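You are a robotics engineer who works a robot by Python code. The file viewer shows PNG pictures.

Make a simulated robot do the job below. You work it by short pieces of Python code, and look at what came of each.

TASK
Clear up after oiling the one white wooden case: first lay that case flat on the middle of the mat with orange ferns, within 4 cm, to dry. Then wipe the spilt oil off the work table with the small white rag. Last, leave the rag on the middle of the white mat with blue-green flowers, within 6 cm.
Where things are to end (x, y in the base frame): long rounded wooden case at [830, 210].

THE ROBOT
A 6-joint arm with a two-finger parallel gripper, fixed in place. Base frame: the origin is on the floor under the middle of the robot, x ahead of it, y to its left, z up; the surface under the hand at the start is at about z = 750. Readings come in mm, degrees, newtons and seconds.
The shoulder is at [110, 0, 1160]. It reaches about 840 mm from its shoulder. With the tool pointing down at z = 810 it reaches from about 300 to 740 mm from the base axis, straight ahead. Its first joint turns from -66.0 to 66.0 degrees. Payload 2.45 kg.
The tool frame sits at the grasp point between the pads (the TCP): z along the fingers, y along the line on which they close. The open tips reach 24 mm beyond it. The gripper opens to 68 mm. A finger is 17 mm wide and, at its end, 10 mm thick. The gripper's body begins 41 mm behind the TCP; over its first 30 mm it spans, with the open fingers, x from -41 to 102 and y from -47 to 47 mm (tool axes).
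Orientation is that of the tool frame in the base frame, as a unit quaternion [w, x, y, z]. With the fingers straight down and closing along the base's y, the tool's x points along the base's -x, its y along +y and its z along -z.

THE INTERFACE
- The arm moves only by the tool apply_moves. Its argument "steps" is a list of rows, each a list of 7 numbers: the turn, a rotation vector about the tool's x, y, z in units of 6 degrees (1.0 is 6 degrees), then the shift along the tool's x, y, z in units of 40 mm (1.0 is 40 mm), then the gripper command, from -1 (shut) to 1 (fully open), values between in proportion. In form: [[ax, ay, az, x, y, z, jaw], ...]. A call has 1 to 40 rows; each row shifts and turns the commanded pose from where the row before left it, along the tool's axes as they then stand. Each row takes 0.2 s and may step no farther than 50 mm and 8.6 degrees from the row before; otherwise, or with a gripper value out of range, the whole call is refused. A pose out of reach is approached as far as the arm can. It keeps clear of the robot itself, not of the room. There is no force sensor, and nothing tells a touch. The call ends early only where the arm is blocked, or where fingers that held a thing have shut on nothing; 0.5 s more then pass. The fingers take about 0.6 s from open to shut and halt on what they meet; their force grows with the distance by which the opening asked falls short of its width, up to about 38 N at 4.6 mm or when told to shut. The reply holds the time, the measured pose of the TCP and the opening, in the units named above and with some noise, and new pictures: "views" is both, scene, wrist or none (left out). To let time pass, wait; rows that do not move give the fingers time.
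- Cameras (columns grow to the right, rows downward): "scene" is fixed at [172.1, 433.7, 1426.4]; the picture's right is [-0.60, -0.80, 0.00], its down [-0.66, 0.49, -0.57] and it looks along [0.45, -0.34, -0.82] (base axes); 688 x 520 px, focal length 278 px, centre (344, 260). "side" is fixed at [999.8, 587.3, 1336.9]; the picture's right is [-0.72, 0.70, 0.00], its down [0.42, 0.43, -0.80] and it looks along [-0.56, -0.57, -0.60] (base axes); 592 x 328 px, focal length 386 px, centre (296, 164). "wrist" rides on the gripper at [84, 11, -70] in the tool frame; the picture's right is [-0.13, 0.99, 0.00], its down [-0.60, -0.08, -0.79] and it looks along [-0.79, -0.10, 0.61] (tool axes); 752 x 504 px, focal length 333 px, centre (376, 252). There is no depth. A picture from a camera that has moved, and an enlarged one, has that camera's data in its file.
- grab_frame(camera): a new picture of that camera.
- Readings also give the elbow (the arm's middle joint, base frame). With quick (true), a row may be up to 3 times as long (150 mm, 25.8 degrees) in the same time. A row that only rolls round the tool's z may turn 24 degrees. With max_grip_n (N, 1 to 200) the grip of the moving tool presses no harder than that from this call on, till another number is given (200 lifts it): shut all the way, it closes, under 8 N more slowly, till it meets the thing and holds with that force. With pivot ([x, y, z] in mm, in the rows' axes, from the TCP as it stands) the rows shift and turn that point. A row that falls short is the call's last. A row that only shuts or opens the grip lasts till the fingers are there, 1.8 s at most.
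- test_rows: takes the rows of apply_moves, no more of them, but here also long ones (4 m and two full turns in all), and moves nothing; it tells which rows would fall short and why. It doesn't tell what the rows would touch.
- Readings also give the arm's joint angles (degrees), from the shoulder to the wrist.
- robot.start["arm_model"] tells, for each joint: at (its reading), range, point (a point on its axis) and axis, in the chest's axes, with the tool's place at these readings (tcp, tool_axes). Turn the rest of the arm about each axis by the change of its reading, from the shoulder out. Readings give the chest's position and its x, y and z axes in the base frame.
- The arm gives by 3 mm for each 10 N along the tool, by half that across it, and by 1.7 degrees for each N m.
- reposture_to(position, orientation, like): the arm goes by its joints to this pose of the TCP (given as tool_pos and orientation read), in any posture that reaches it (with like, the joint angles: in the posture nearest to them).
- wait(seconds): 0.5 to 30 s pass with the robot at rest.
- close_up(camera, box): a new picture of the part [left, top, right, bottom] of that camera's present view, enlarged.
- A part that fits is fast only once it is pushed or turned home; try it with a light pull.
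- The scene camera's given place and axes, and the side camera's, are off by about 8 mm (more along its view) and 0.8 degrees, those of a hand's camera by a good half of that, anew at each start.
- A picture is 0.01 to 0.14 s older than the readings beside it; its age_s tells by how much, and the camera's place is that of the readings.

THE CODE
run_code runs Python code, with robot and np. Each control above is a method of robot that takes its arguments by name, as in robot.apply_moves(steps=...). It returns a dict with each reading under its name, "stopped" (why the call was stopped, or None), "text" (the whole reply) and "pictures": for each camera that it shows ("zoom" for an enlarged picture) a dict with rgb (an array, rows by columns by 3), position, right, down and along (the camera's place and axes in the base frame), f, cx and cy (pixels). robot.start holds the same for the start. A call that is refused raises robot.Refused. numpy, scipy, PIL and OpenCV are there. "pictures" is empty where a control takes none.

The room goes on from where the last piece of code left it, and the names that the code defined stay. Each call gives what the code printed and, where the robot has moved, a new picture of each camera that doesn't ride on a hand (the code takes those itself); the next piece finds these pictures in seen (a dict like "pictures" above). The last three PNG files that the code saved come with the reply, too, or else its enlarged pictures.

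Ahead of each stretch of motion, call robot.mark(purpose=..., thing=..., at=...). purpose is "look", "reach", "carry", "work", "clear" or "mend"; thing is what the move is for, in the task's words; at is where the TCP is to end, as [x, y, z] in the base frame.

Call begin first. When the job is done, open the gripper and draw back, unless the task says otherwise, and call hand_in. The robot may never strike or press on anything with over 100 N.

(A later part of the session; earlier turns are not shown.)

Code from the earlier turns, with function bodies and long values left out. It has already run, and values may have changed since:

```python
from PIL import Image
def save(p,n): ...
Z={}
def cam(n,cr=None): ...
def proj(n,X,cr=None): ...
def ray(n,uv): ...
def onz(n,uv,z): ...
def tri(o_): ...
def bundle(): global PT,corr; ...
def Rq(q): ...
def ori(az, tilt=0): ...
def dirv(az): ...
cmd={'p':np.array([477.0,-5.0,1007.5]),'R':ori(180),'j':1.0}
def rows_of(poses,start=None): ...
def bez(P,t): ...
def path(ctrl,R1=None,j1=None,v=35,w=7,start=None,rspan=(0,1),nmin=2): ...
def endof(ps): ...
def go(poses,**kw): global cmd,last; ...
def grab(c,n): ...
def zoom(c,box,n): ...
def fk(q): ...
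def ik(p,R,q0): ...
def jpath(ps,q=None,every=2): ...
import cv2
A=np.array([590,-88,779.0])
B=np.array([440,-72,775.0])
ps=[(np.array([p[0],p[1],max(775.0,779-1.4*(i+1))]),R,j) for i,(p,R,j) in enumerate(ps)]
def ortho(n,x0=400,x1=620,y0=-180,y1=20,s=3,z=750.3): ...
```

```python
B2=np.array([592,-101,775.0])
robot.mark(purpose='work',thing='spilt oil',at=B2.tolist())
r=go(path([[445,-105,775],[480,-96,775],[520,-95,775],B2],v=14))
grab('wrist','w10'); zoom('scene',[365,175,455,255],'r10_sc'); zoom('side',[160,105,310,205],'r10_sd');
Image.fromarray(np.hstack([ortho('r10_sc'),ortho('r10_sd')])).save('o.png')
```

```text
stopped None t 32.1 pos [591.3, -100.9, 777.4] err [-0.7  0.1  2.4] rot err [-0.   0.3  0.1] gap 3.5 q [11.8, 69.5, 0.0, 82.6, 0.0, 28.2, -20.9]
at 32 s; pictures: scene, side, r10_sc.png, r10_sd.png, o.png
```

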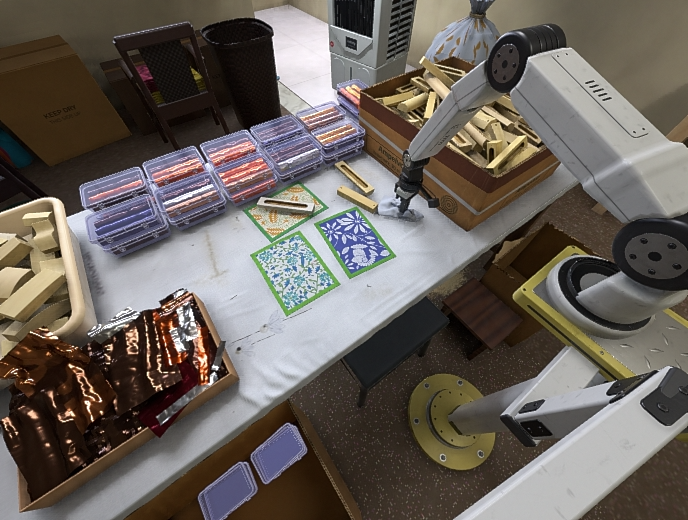

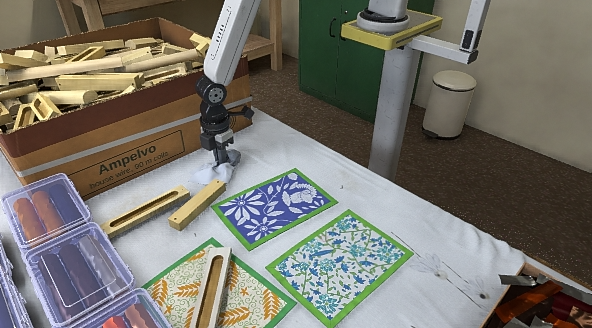

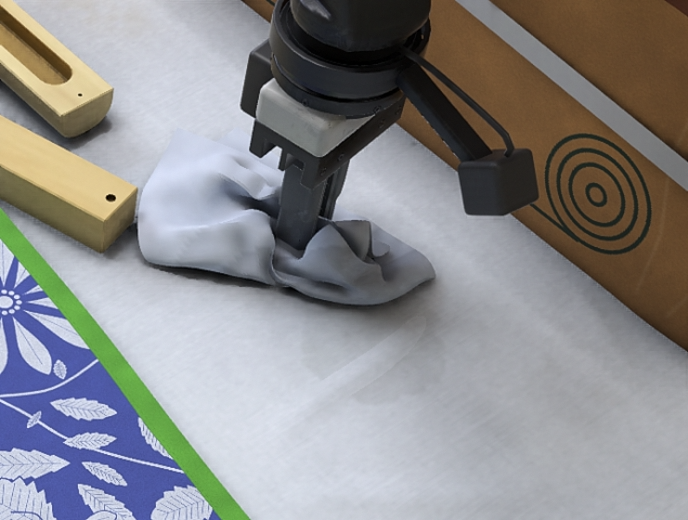

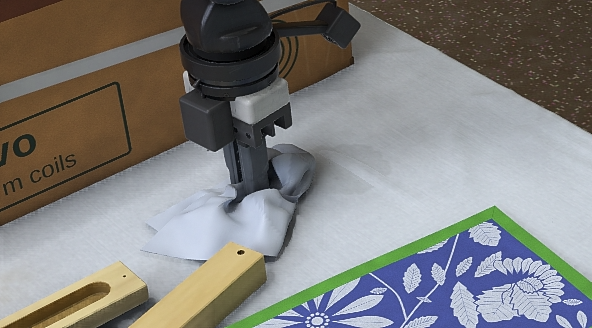

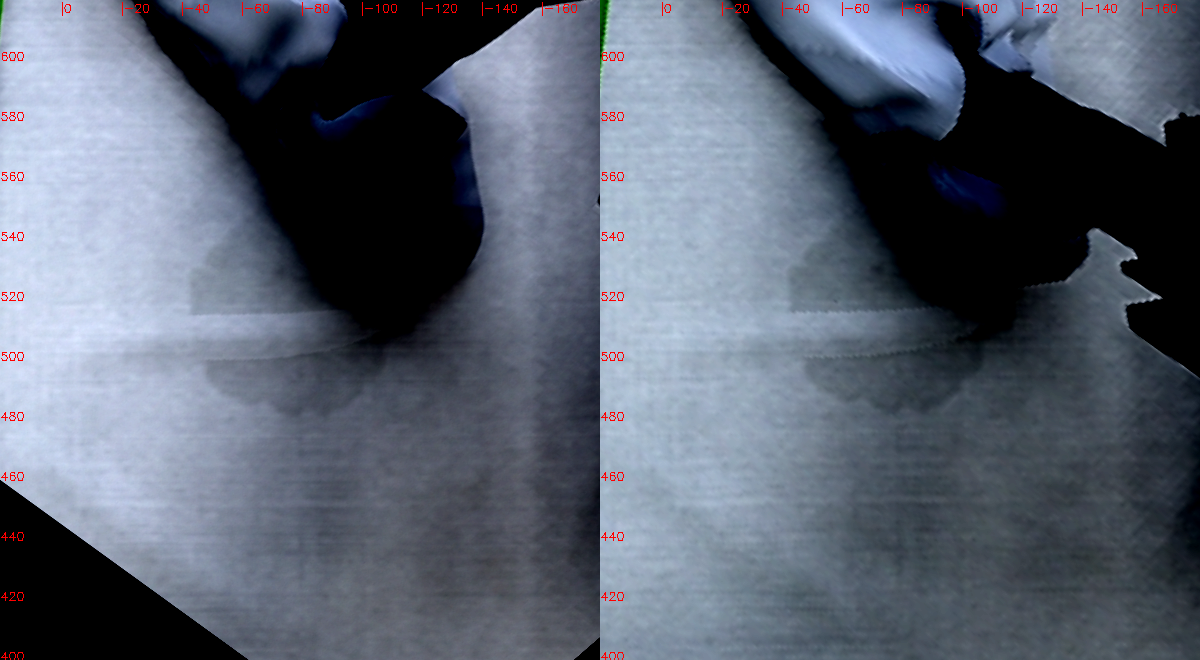

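```python
print(proj('r10_sc',PT['h1']),proj('r10_sd',PT['h1']))
def samp(n,X,Y):
    uv=proj(n,np.stack([X,Y,X*0+750.3],-1)).astype(np.float32)
    return cv2.remap(np.ascontiguousarray(Z[n]['rgb']).astype(np.float32),uv[...,0],uv[...,1],cv2.INTER_LINEAR)
def prof(n,xs,ys,ax):
    X,Y=np.meshgrid(xs,ys,indexing='ij'); a=samp(n,X,Y).mean(-1).mean(ax); b=samp('oil_sc',X,Y).mean(-1).mean(ax); print(n,np.round(a).astype(int),np.round(b).astype(int))
prof('r9_sc',np.arange(538,560,1.5),np.arange(-106,-100,.5),1)
prof('r10_sc',np.arange(470,494,1.5),np.arange(-86,-74,.5),1)
prof('r10_sc',np.arange(518,527,.5),np.arange(-56,-32,1.5),0)
from scipy.ndimage import gaussian_filter
def hp(n,x0=440,x1=620,y0=-160,y1=0,s=4):
    X,Y=np.meshgrid(np.arange(x1,x0,-1/s),np.arange(y1,y0,-1/s),indexing='ij'); a=samp(n,X,Y).mean(-1)
    h=gaussian_filter(a,2)/(gaussian_filter(a,45)+1); im=np.dstack([np.clip(128+(h-1)*1500,0,255).astype(np.uint8)]*3).copy()
    for x in range(x0,x1,20): cv2.putText(im,str(x),(0,int((x1-x)*s)),0,0.4,(255,0,0))
    for y in range(y0,y1,20): cv2.putText(im,'|'+str(y),(int((y1-y)*s),12),0,0.4,(255,0,0))
    return im
zoom('scene',[392,208,437,248],'r10b_sc'); save(Z['w10'],'w10.png')
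Image.fromarray(np.hstack([hp('r8_sc'),hp('r10_sc')])).save('o.png')
```

```text
[110.1 197. ] [240.2 252.1]
r9_sc [197 199 200 202 202 200 199 201 206 212 214 215 216 214 213] [173 190 198 207 213 215 213 215 217 216 215 218 217 216 215]
r10_sc [171 174 174 174 172 172 172 170 169 165 165 166 166 167 167 166] [221 224 224 224 223 223 223 221 224 224 224 224 224 224 217 211]
r10_sc [188 190 191 192 192 193 193 194 197 204 207 208 208 208 209 209] [173 184 195 196 199 212 218 220 220 221 221 220 220 219 219 218]
at 32 s; pictures: r10b_sc.png, w10.png, o.png
```

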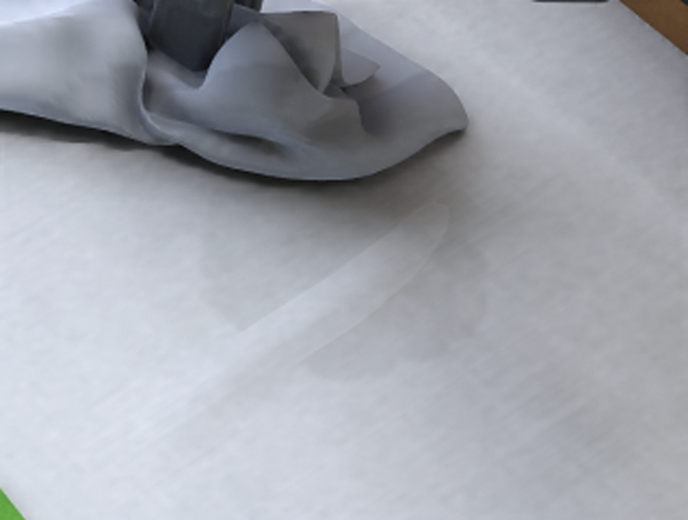

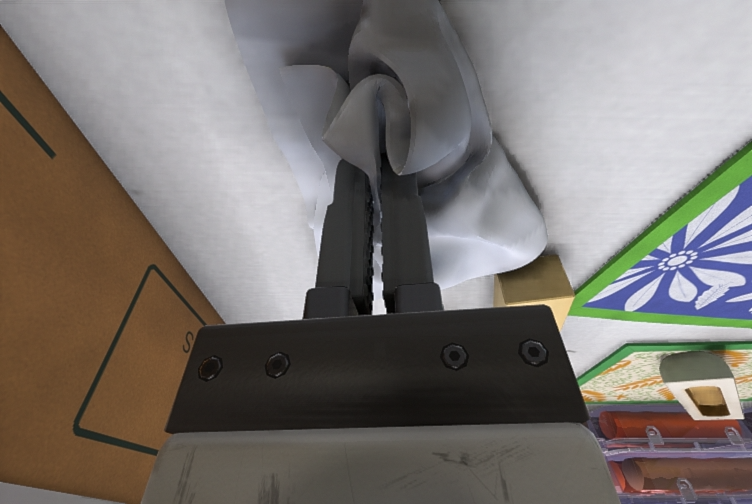

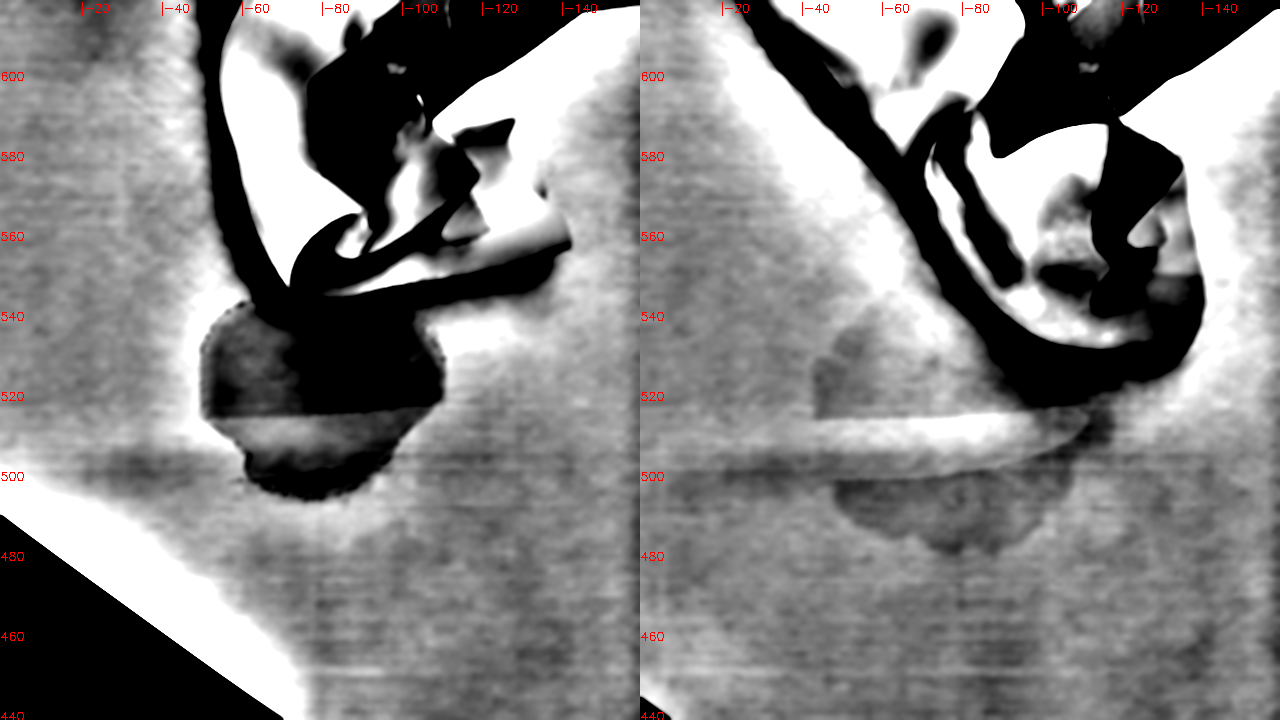

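```python
B3=np.array([478,-52,775.0])
robot.mark(purpose='work',thing='spilt oil',at=B3.tolist())
r=go(path([[550,-98,775],[545,-60,775],[515,-58,775],B3],v=14))
H=np.array([495,10,935.])
robot.mark(purpose='carry',thing='small white rag',at=[606,308,790])
r=go(path([B3+[-3,5,110],H],v=28))
grab('wrist','w11'); zoom('scene',[340,160,460,280],'r11_sc'); zoom('side',[190,70,390,210],'r11_sd');
Image.fromarray(np.hstack([hp('r11_sc'),hp('r11_sd')])).save('o.png')
```

```text
stopped None t 35.0 pos [481.3, -53.0, 777.4] err [ 3.3 -1.   2.4] rot err [-0.1 -0.5  0.2] gap 3.5 q [8.1, 60.9, 0.0, 110.1, 0.3, 8.5, -17.5]
stopped None t 37.3 pos [494.3, 8.8, 933.1] err [-0.7 -1.2 -1.9] rot err [0.1 0.  0.2] gap 3.5 q [-1.3, 34.8, 0.0, 118.4, 0.1, 26.9, -7.8]
at 38 s; pictures: scene, side, r11_sc.png, r11_sd.png, o.png
```

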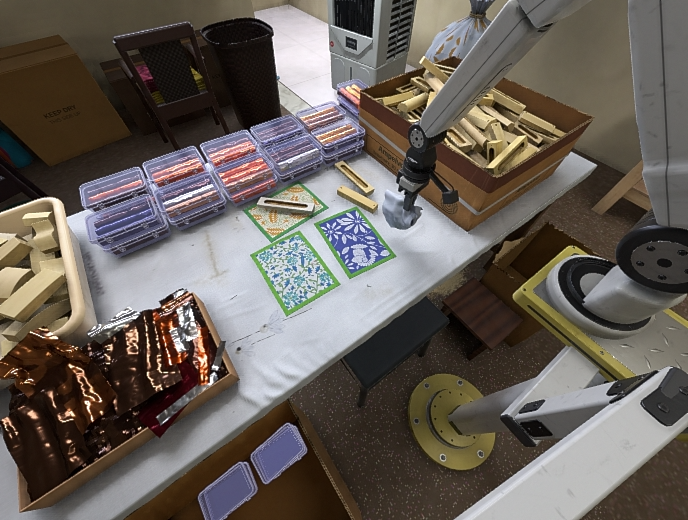

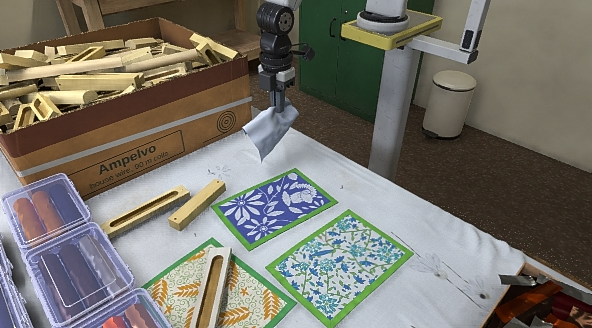

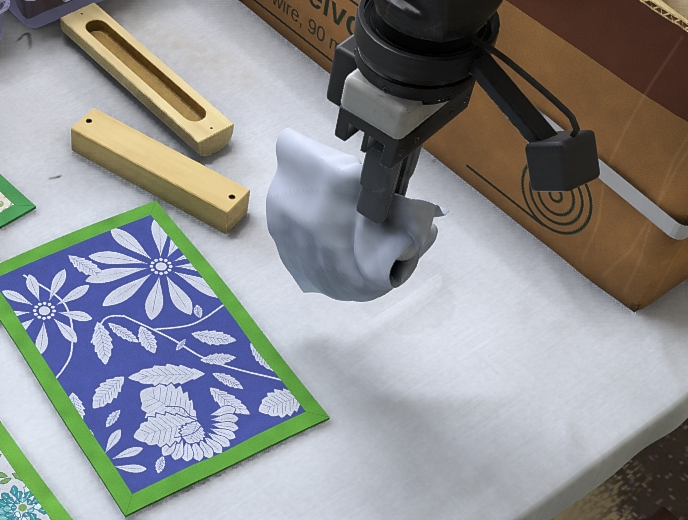

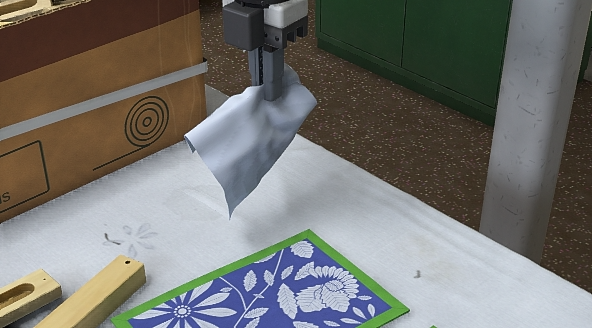

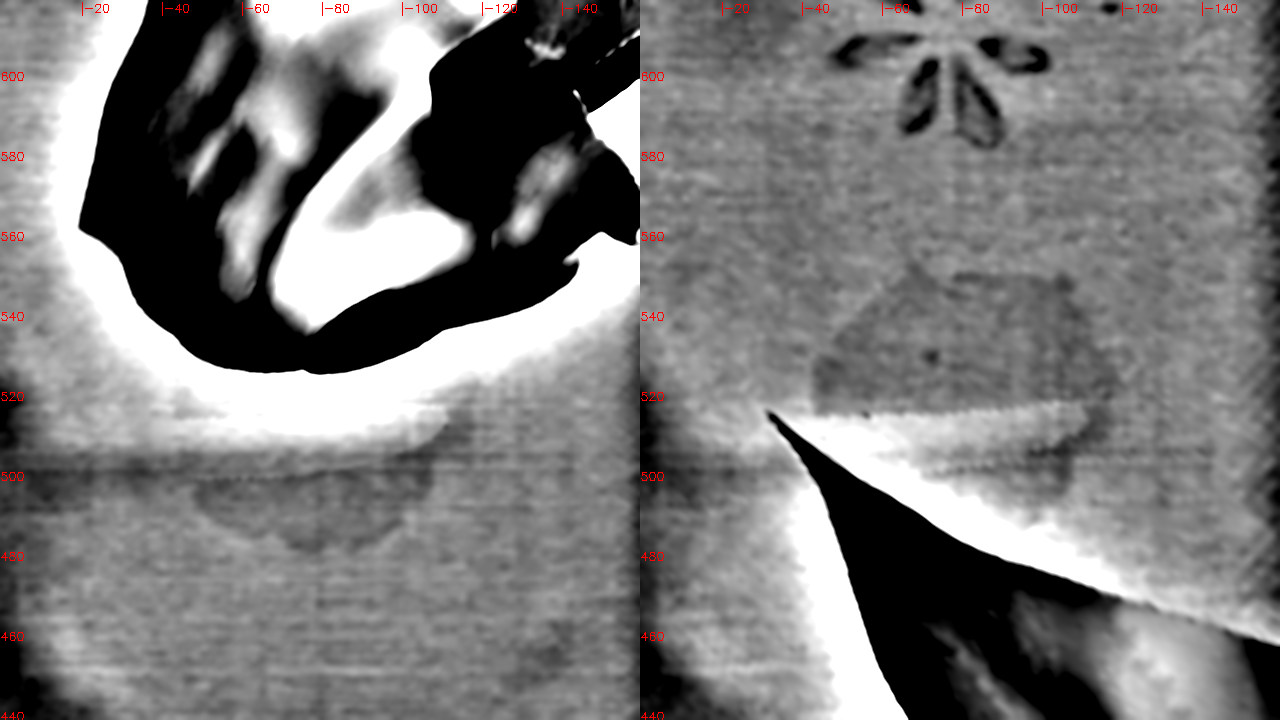

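```python
prof('r11_sc',np.arange(470,494,1.5),np.arange(-86,-74,.5),1)
prof('r10_sd',np.arange(518,527,.5),np.arange(-56,-32,1.5),0)
prof('r11_sd',np.arange(518,527,.5),np.arange(-56,-32,1.5),0)
for k,o in {'low':{'r11_sc':(304,292),'r11_sd':(230,219)},'far':{'r11_sc':(283,130),'r11_sd':(186,136)},'near':{'r11_sc':(393,286),'r11_sd':(317,103)}}.items():
    X=tri(o); print(k,X,[np.round(proj(n,X)-uv,0).tolist() for n,uv in o.items()])
zoom('side',[195,125,305,190],'r11b_sd'); zoom('scene',[395,200,475,270],'r11b_sc'); save(Z['w11'],'w11.png')
```

```text
r11_sc [222 225 224 225 224 224 224 221 221 217 216 217 217 218 218 217] [221 224 224 224 223 223 223 221 224 224 224 224 224 224 217 211]
r10_sd [175 177 177 179 180 181 181 181 184 191 194 195 195 195 195 196] [173 184 195 196 199 212 218 220 220 221 221 220 220 219 219 218]
r11_sd [203 203 203 203 204 202 200 200 203 208 211 210 209 208 207 208] [173 184 195 196 199 212 218 220 220 221 221 220 220 219 219 218]
low [543.1   3.1 784.2] [[-0.0, 0.0], [-0.0, -0.0]]
far [586.8   1.9 899.8] [[1.0, -1.0], [1.0, 1.0]]
near [451.6  34.6 896.4] [[-0.0, 1.0], [-0.0, -0.0]]
at 38 s; pictures: r11b_sd.png, r11b_sc.png, w11.png
```

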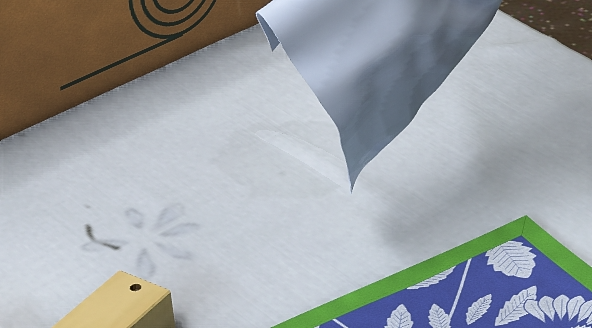

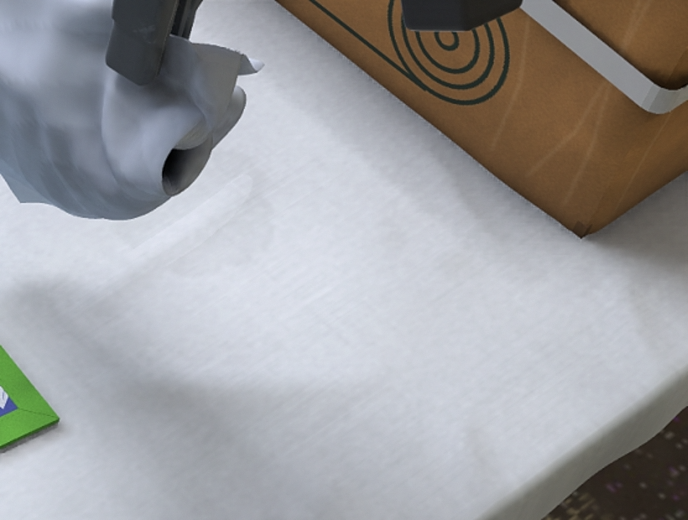

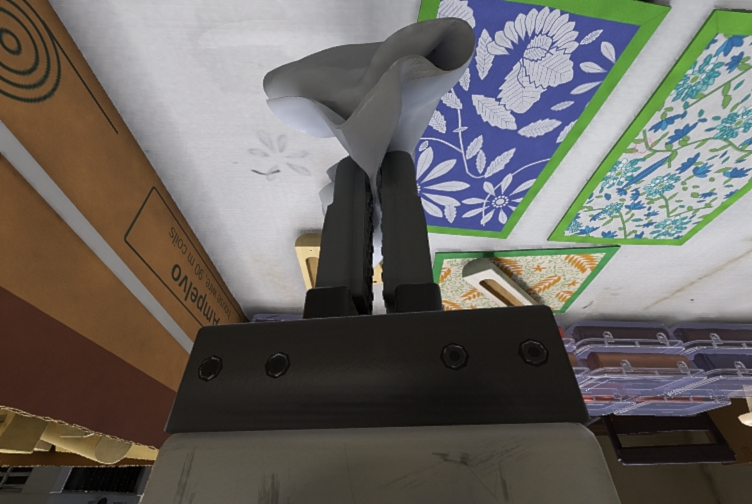

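```python
END=np.array([583,340,786.])
robot.mark(purpose='carry',thing='small white rag',at=END.tolist())
r=go(path([[540,100,942],[580,180,935],[583,240,915]],v=30))
zoom('scene',[255,185,385,320],'r12_sc'); zoom('side',[220,110,440,320],'r12_sd'); zoom('scene',[375,195,465,265],'oil2_sc')
prof('oil2_sc',np.arange(470,494,1.5),np.arange(-86,-74,.5),1)
```

```text
stopped None t 40.7 pos [584.4, 240.1, 914.5] err [ 1.4  0.1 -0.5] rot err [-0.   0.1  0.2] gap 3.5 q [-26.8, 54.5, 0.0, 82.2, 0.0, 43.4, 17.8]
oil2_sc [223 225 225 225 224 224 224 222 222 220 220 220 220 220 221 221] [221 224 224 224 223 223 223 221 224 224 224 224 224 224 217 211]
at 41 s; pictures: scene, side, r12_sc.png, r12_sd.png, oil2_sc.png
```

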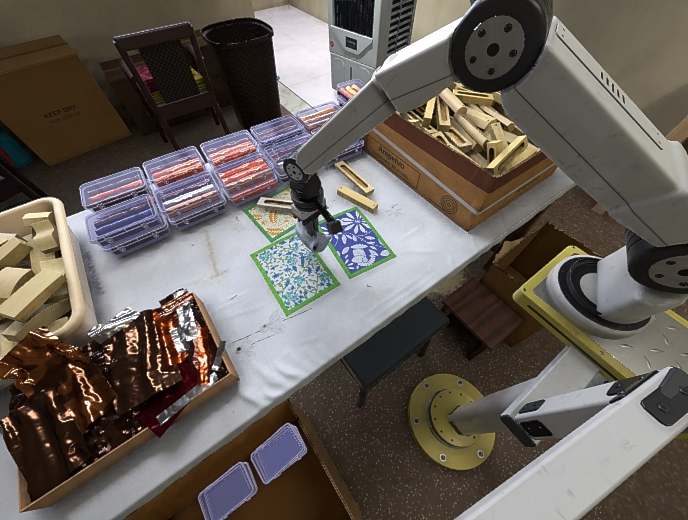

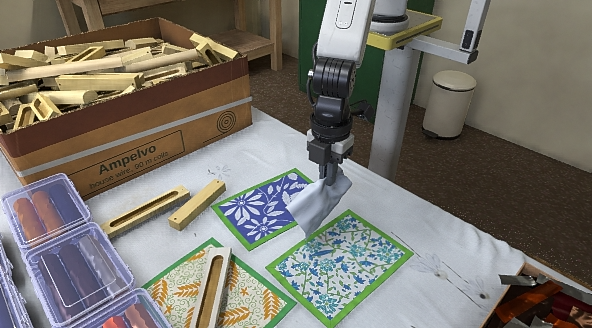

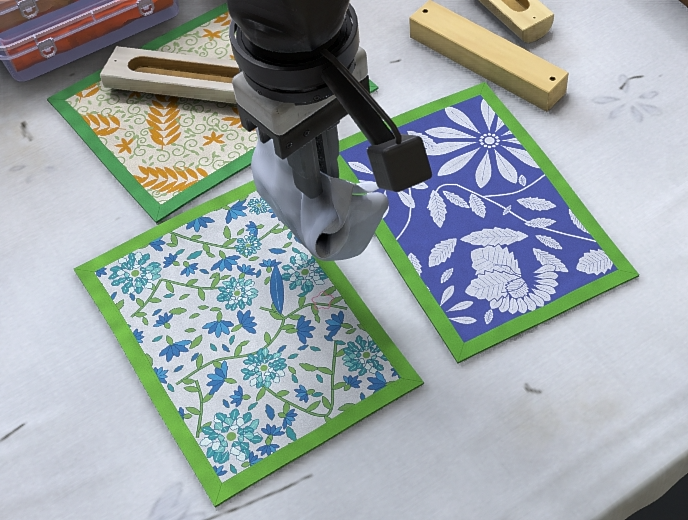

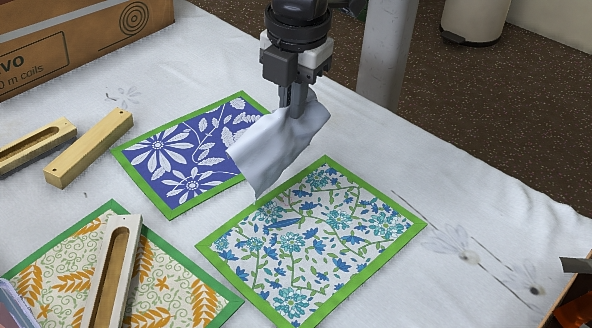

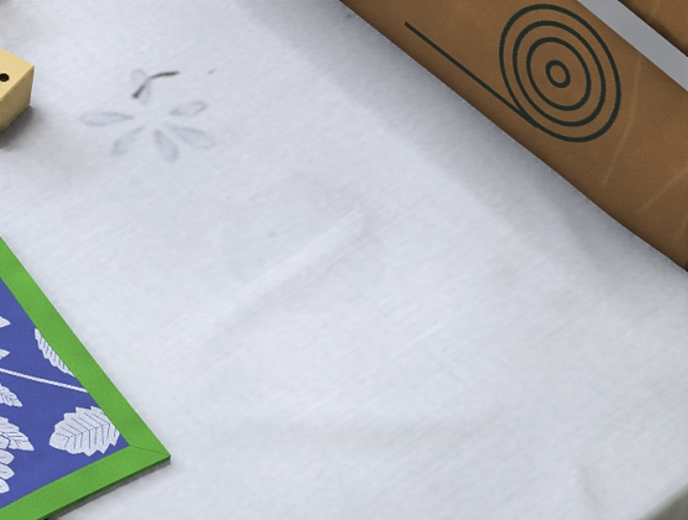

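```python
END=np.array([583,336,788.])
robot.mark(purpose='carry',thing='small white rag',at=END.tolist())
r=go(path([[583,262,885],[583,322,840],END],v=20))
grab('wrist','w13'); zoom('scene',[235,205,365,325],'r13_sc'); zoom('side',[240,150,440,328],'r13_sd');
```

```text
stopped None t 43.7 pos [583.2, 335.2, 787.7] err [ 0.2 -0.8 -0.3] rot err [0.1 0.  0.2] gap 3.5 q [-35.3, 80.2, 0.0, 54.6, 0.1, 45.2, 26.2]
at 44 s; pictures: scene, side, w13.png, r13_sc.png, r13_sd.png
```

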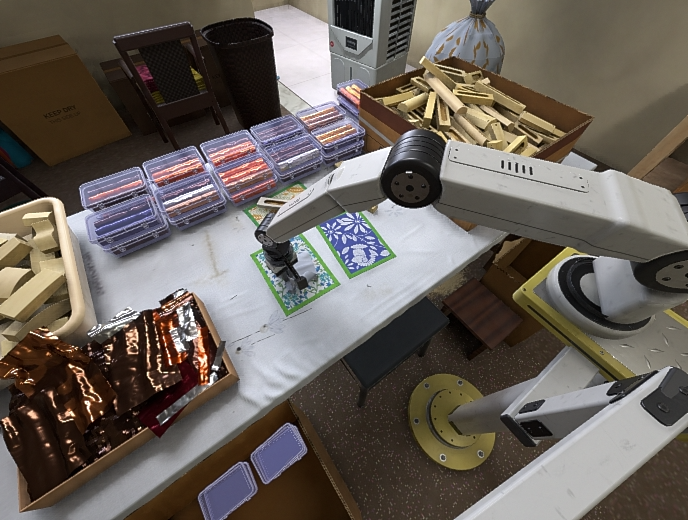

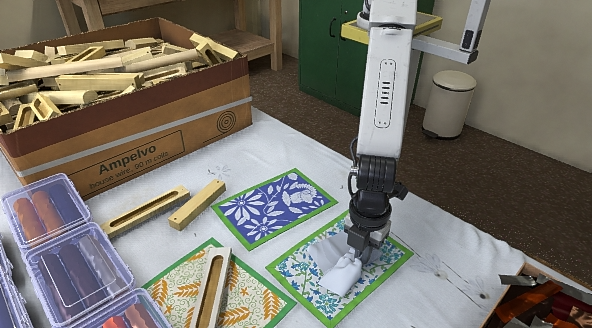

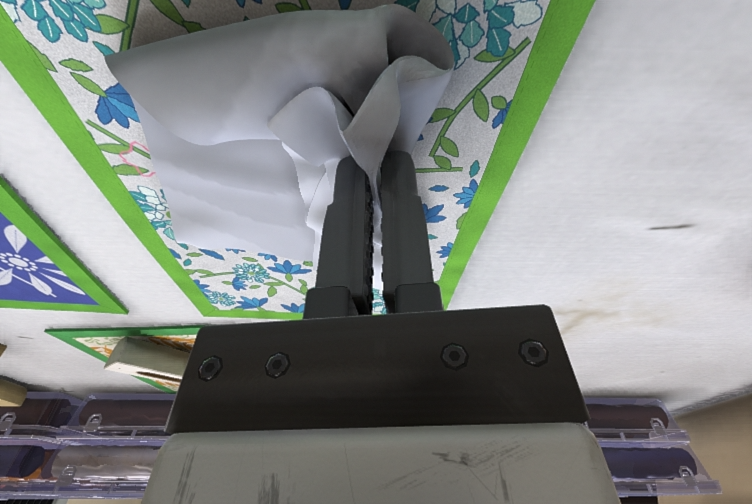

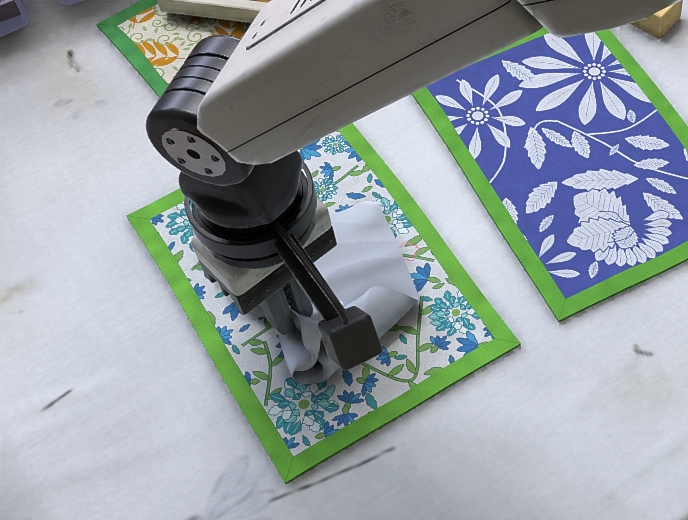

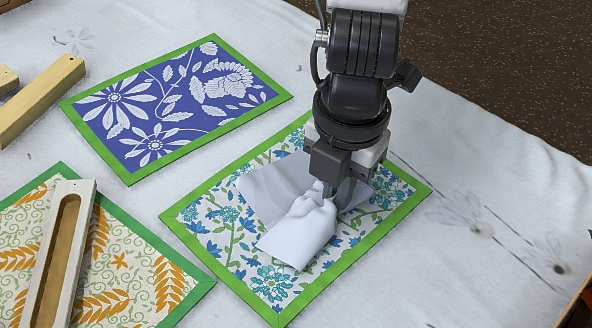

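```python
UP=np.array([555,290,930.])
robot.mark(purpose='clear',thing='small white rag',at=UP.tolist())
p0=[(END,cmd['R'],0.0)]
r=go(p0+path([END+[0,0,90],UP],j1=1.0,v=28,start=endof(p0)))
grab('wrist','w14'); zoom('scene',[230,175,410,325],'f_sc'); zoom('side',[130,130,430,328],'f_sd');
```

```text
stopped None t 46.1 pos [556.8, 289.9, 928.6] err [ 1.8 -0.1 -1.4] rot err [ 0.  -0.1  0.2] gap 68.3 q [-33.0, 52.7, 0.0, 82.4, -0.1, 44.8, 23.9]
at 46 s; pictures: scene, side, w14.png, f_sc.png, f_sd.png
```

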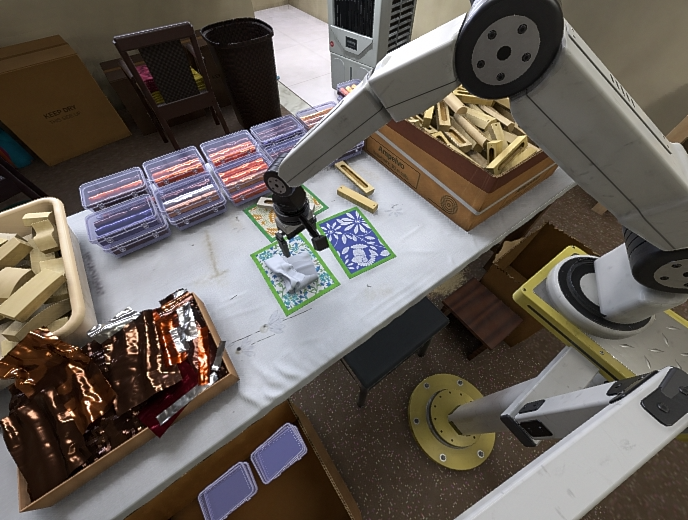

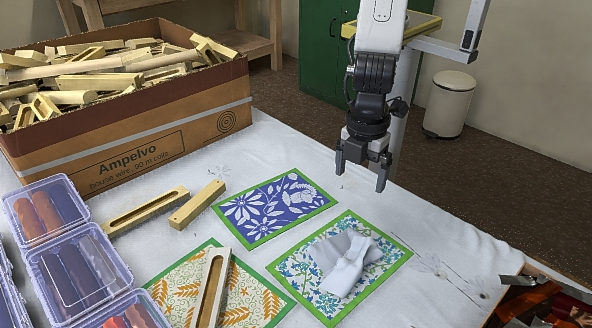

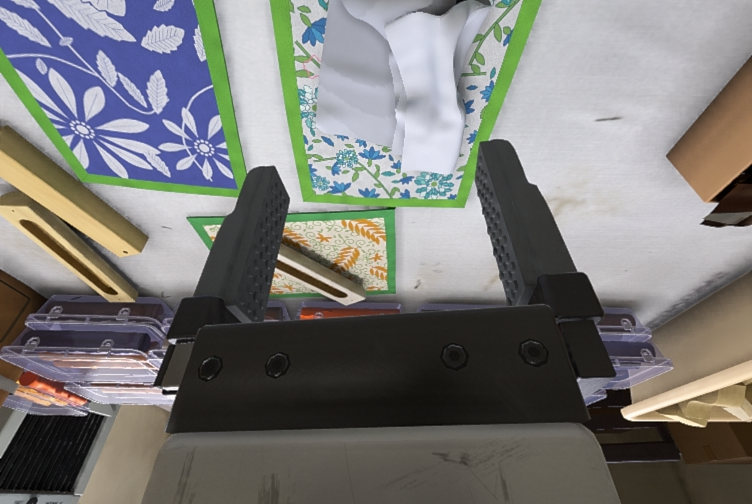

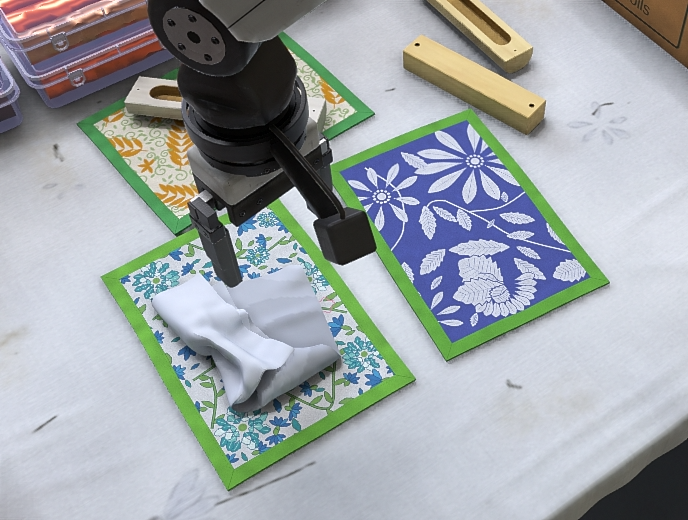

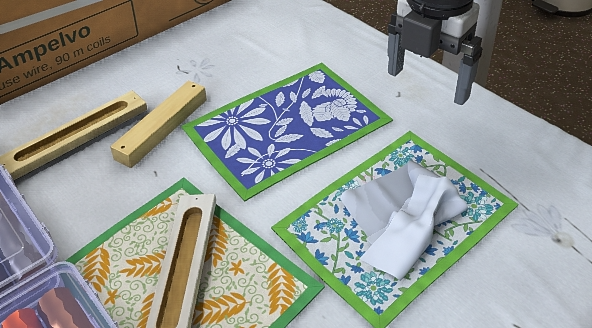

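```python
cc=(onz('c5_sc',(165,211),774)+onz('c5_sc',(428,242),774))/2; print('case',cc, 'hole now',onz('f_sd',(197,201),774),onz('c5_sc',(428,242),774))
poly=np.array([onz('f_sc',uv,760)[:2] for uv in [(152,298),(200,274),(228,287),(302,264),(340,358),(255,410),(232,410),(212,358),(195,352)]],np.float32)
m=cv2.moments(poly); print('rag',m['m10']/m['m00'],m['m01']/m['m00'],'mat',np.mean([PT['F'+str(i)] for i in (1,2,3,4)],0))
zoom('scene',[365,170,475,270],'oil3_sc');
```

```text
case [829.6 206.8 774. ] hole now [767.3 149.2 774. ] [768.5 146.3 774. ]
rag 598.452179088568 311.2088632199907 mat [606.4 308.3 752.5]
at 46 s; pictures: oil3_sc.png
```

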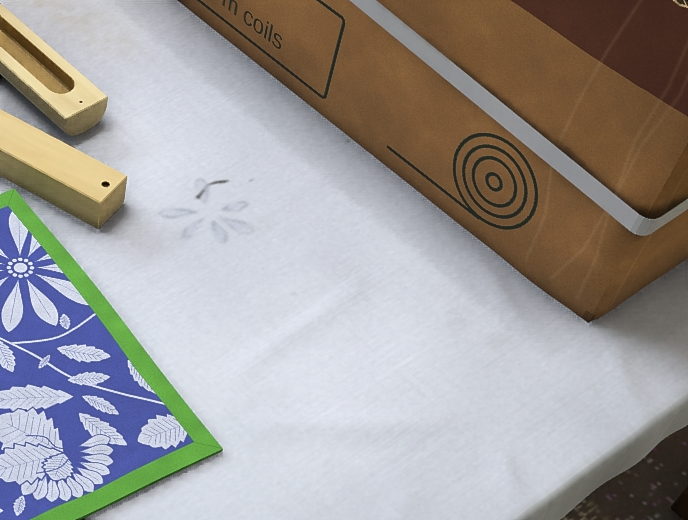

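Request:
hand_in()

```text
Handed in.
```

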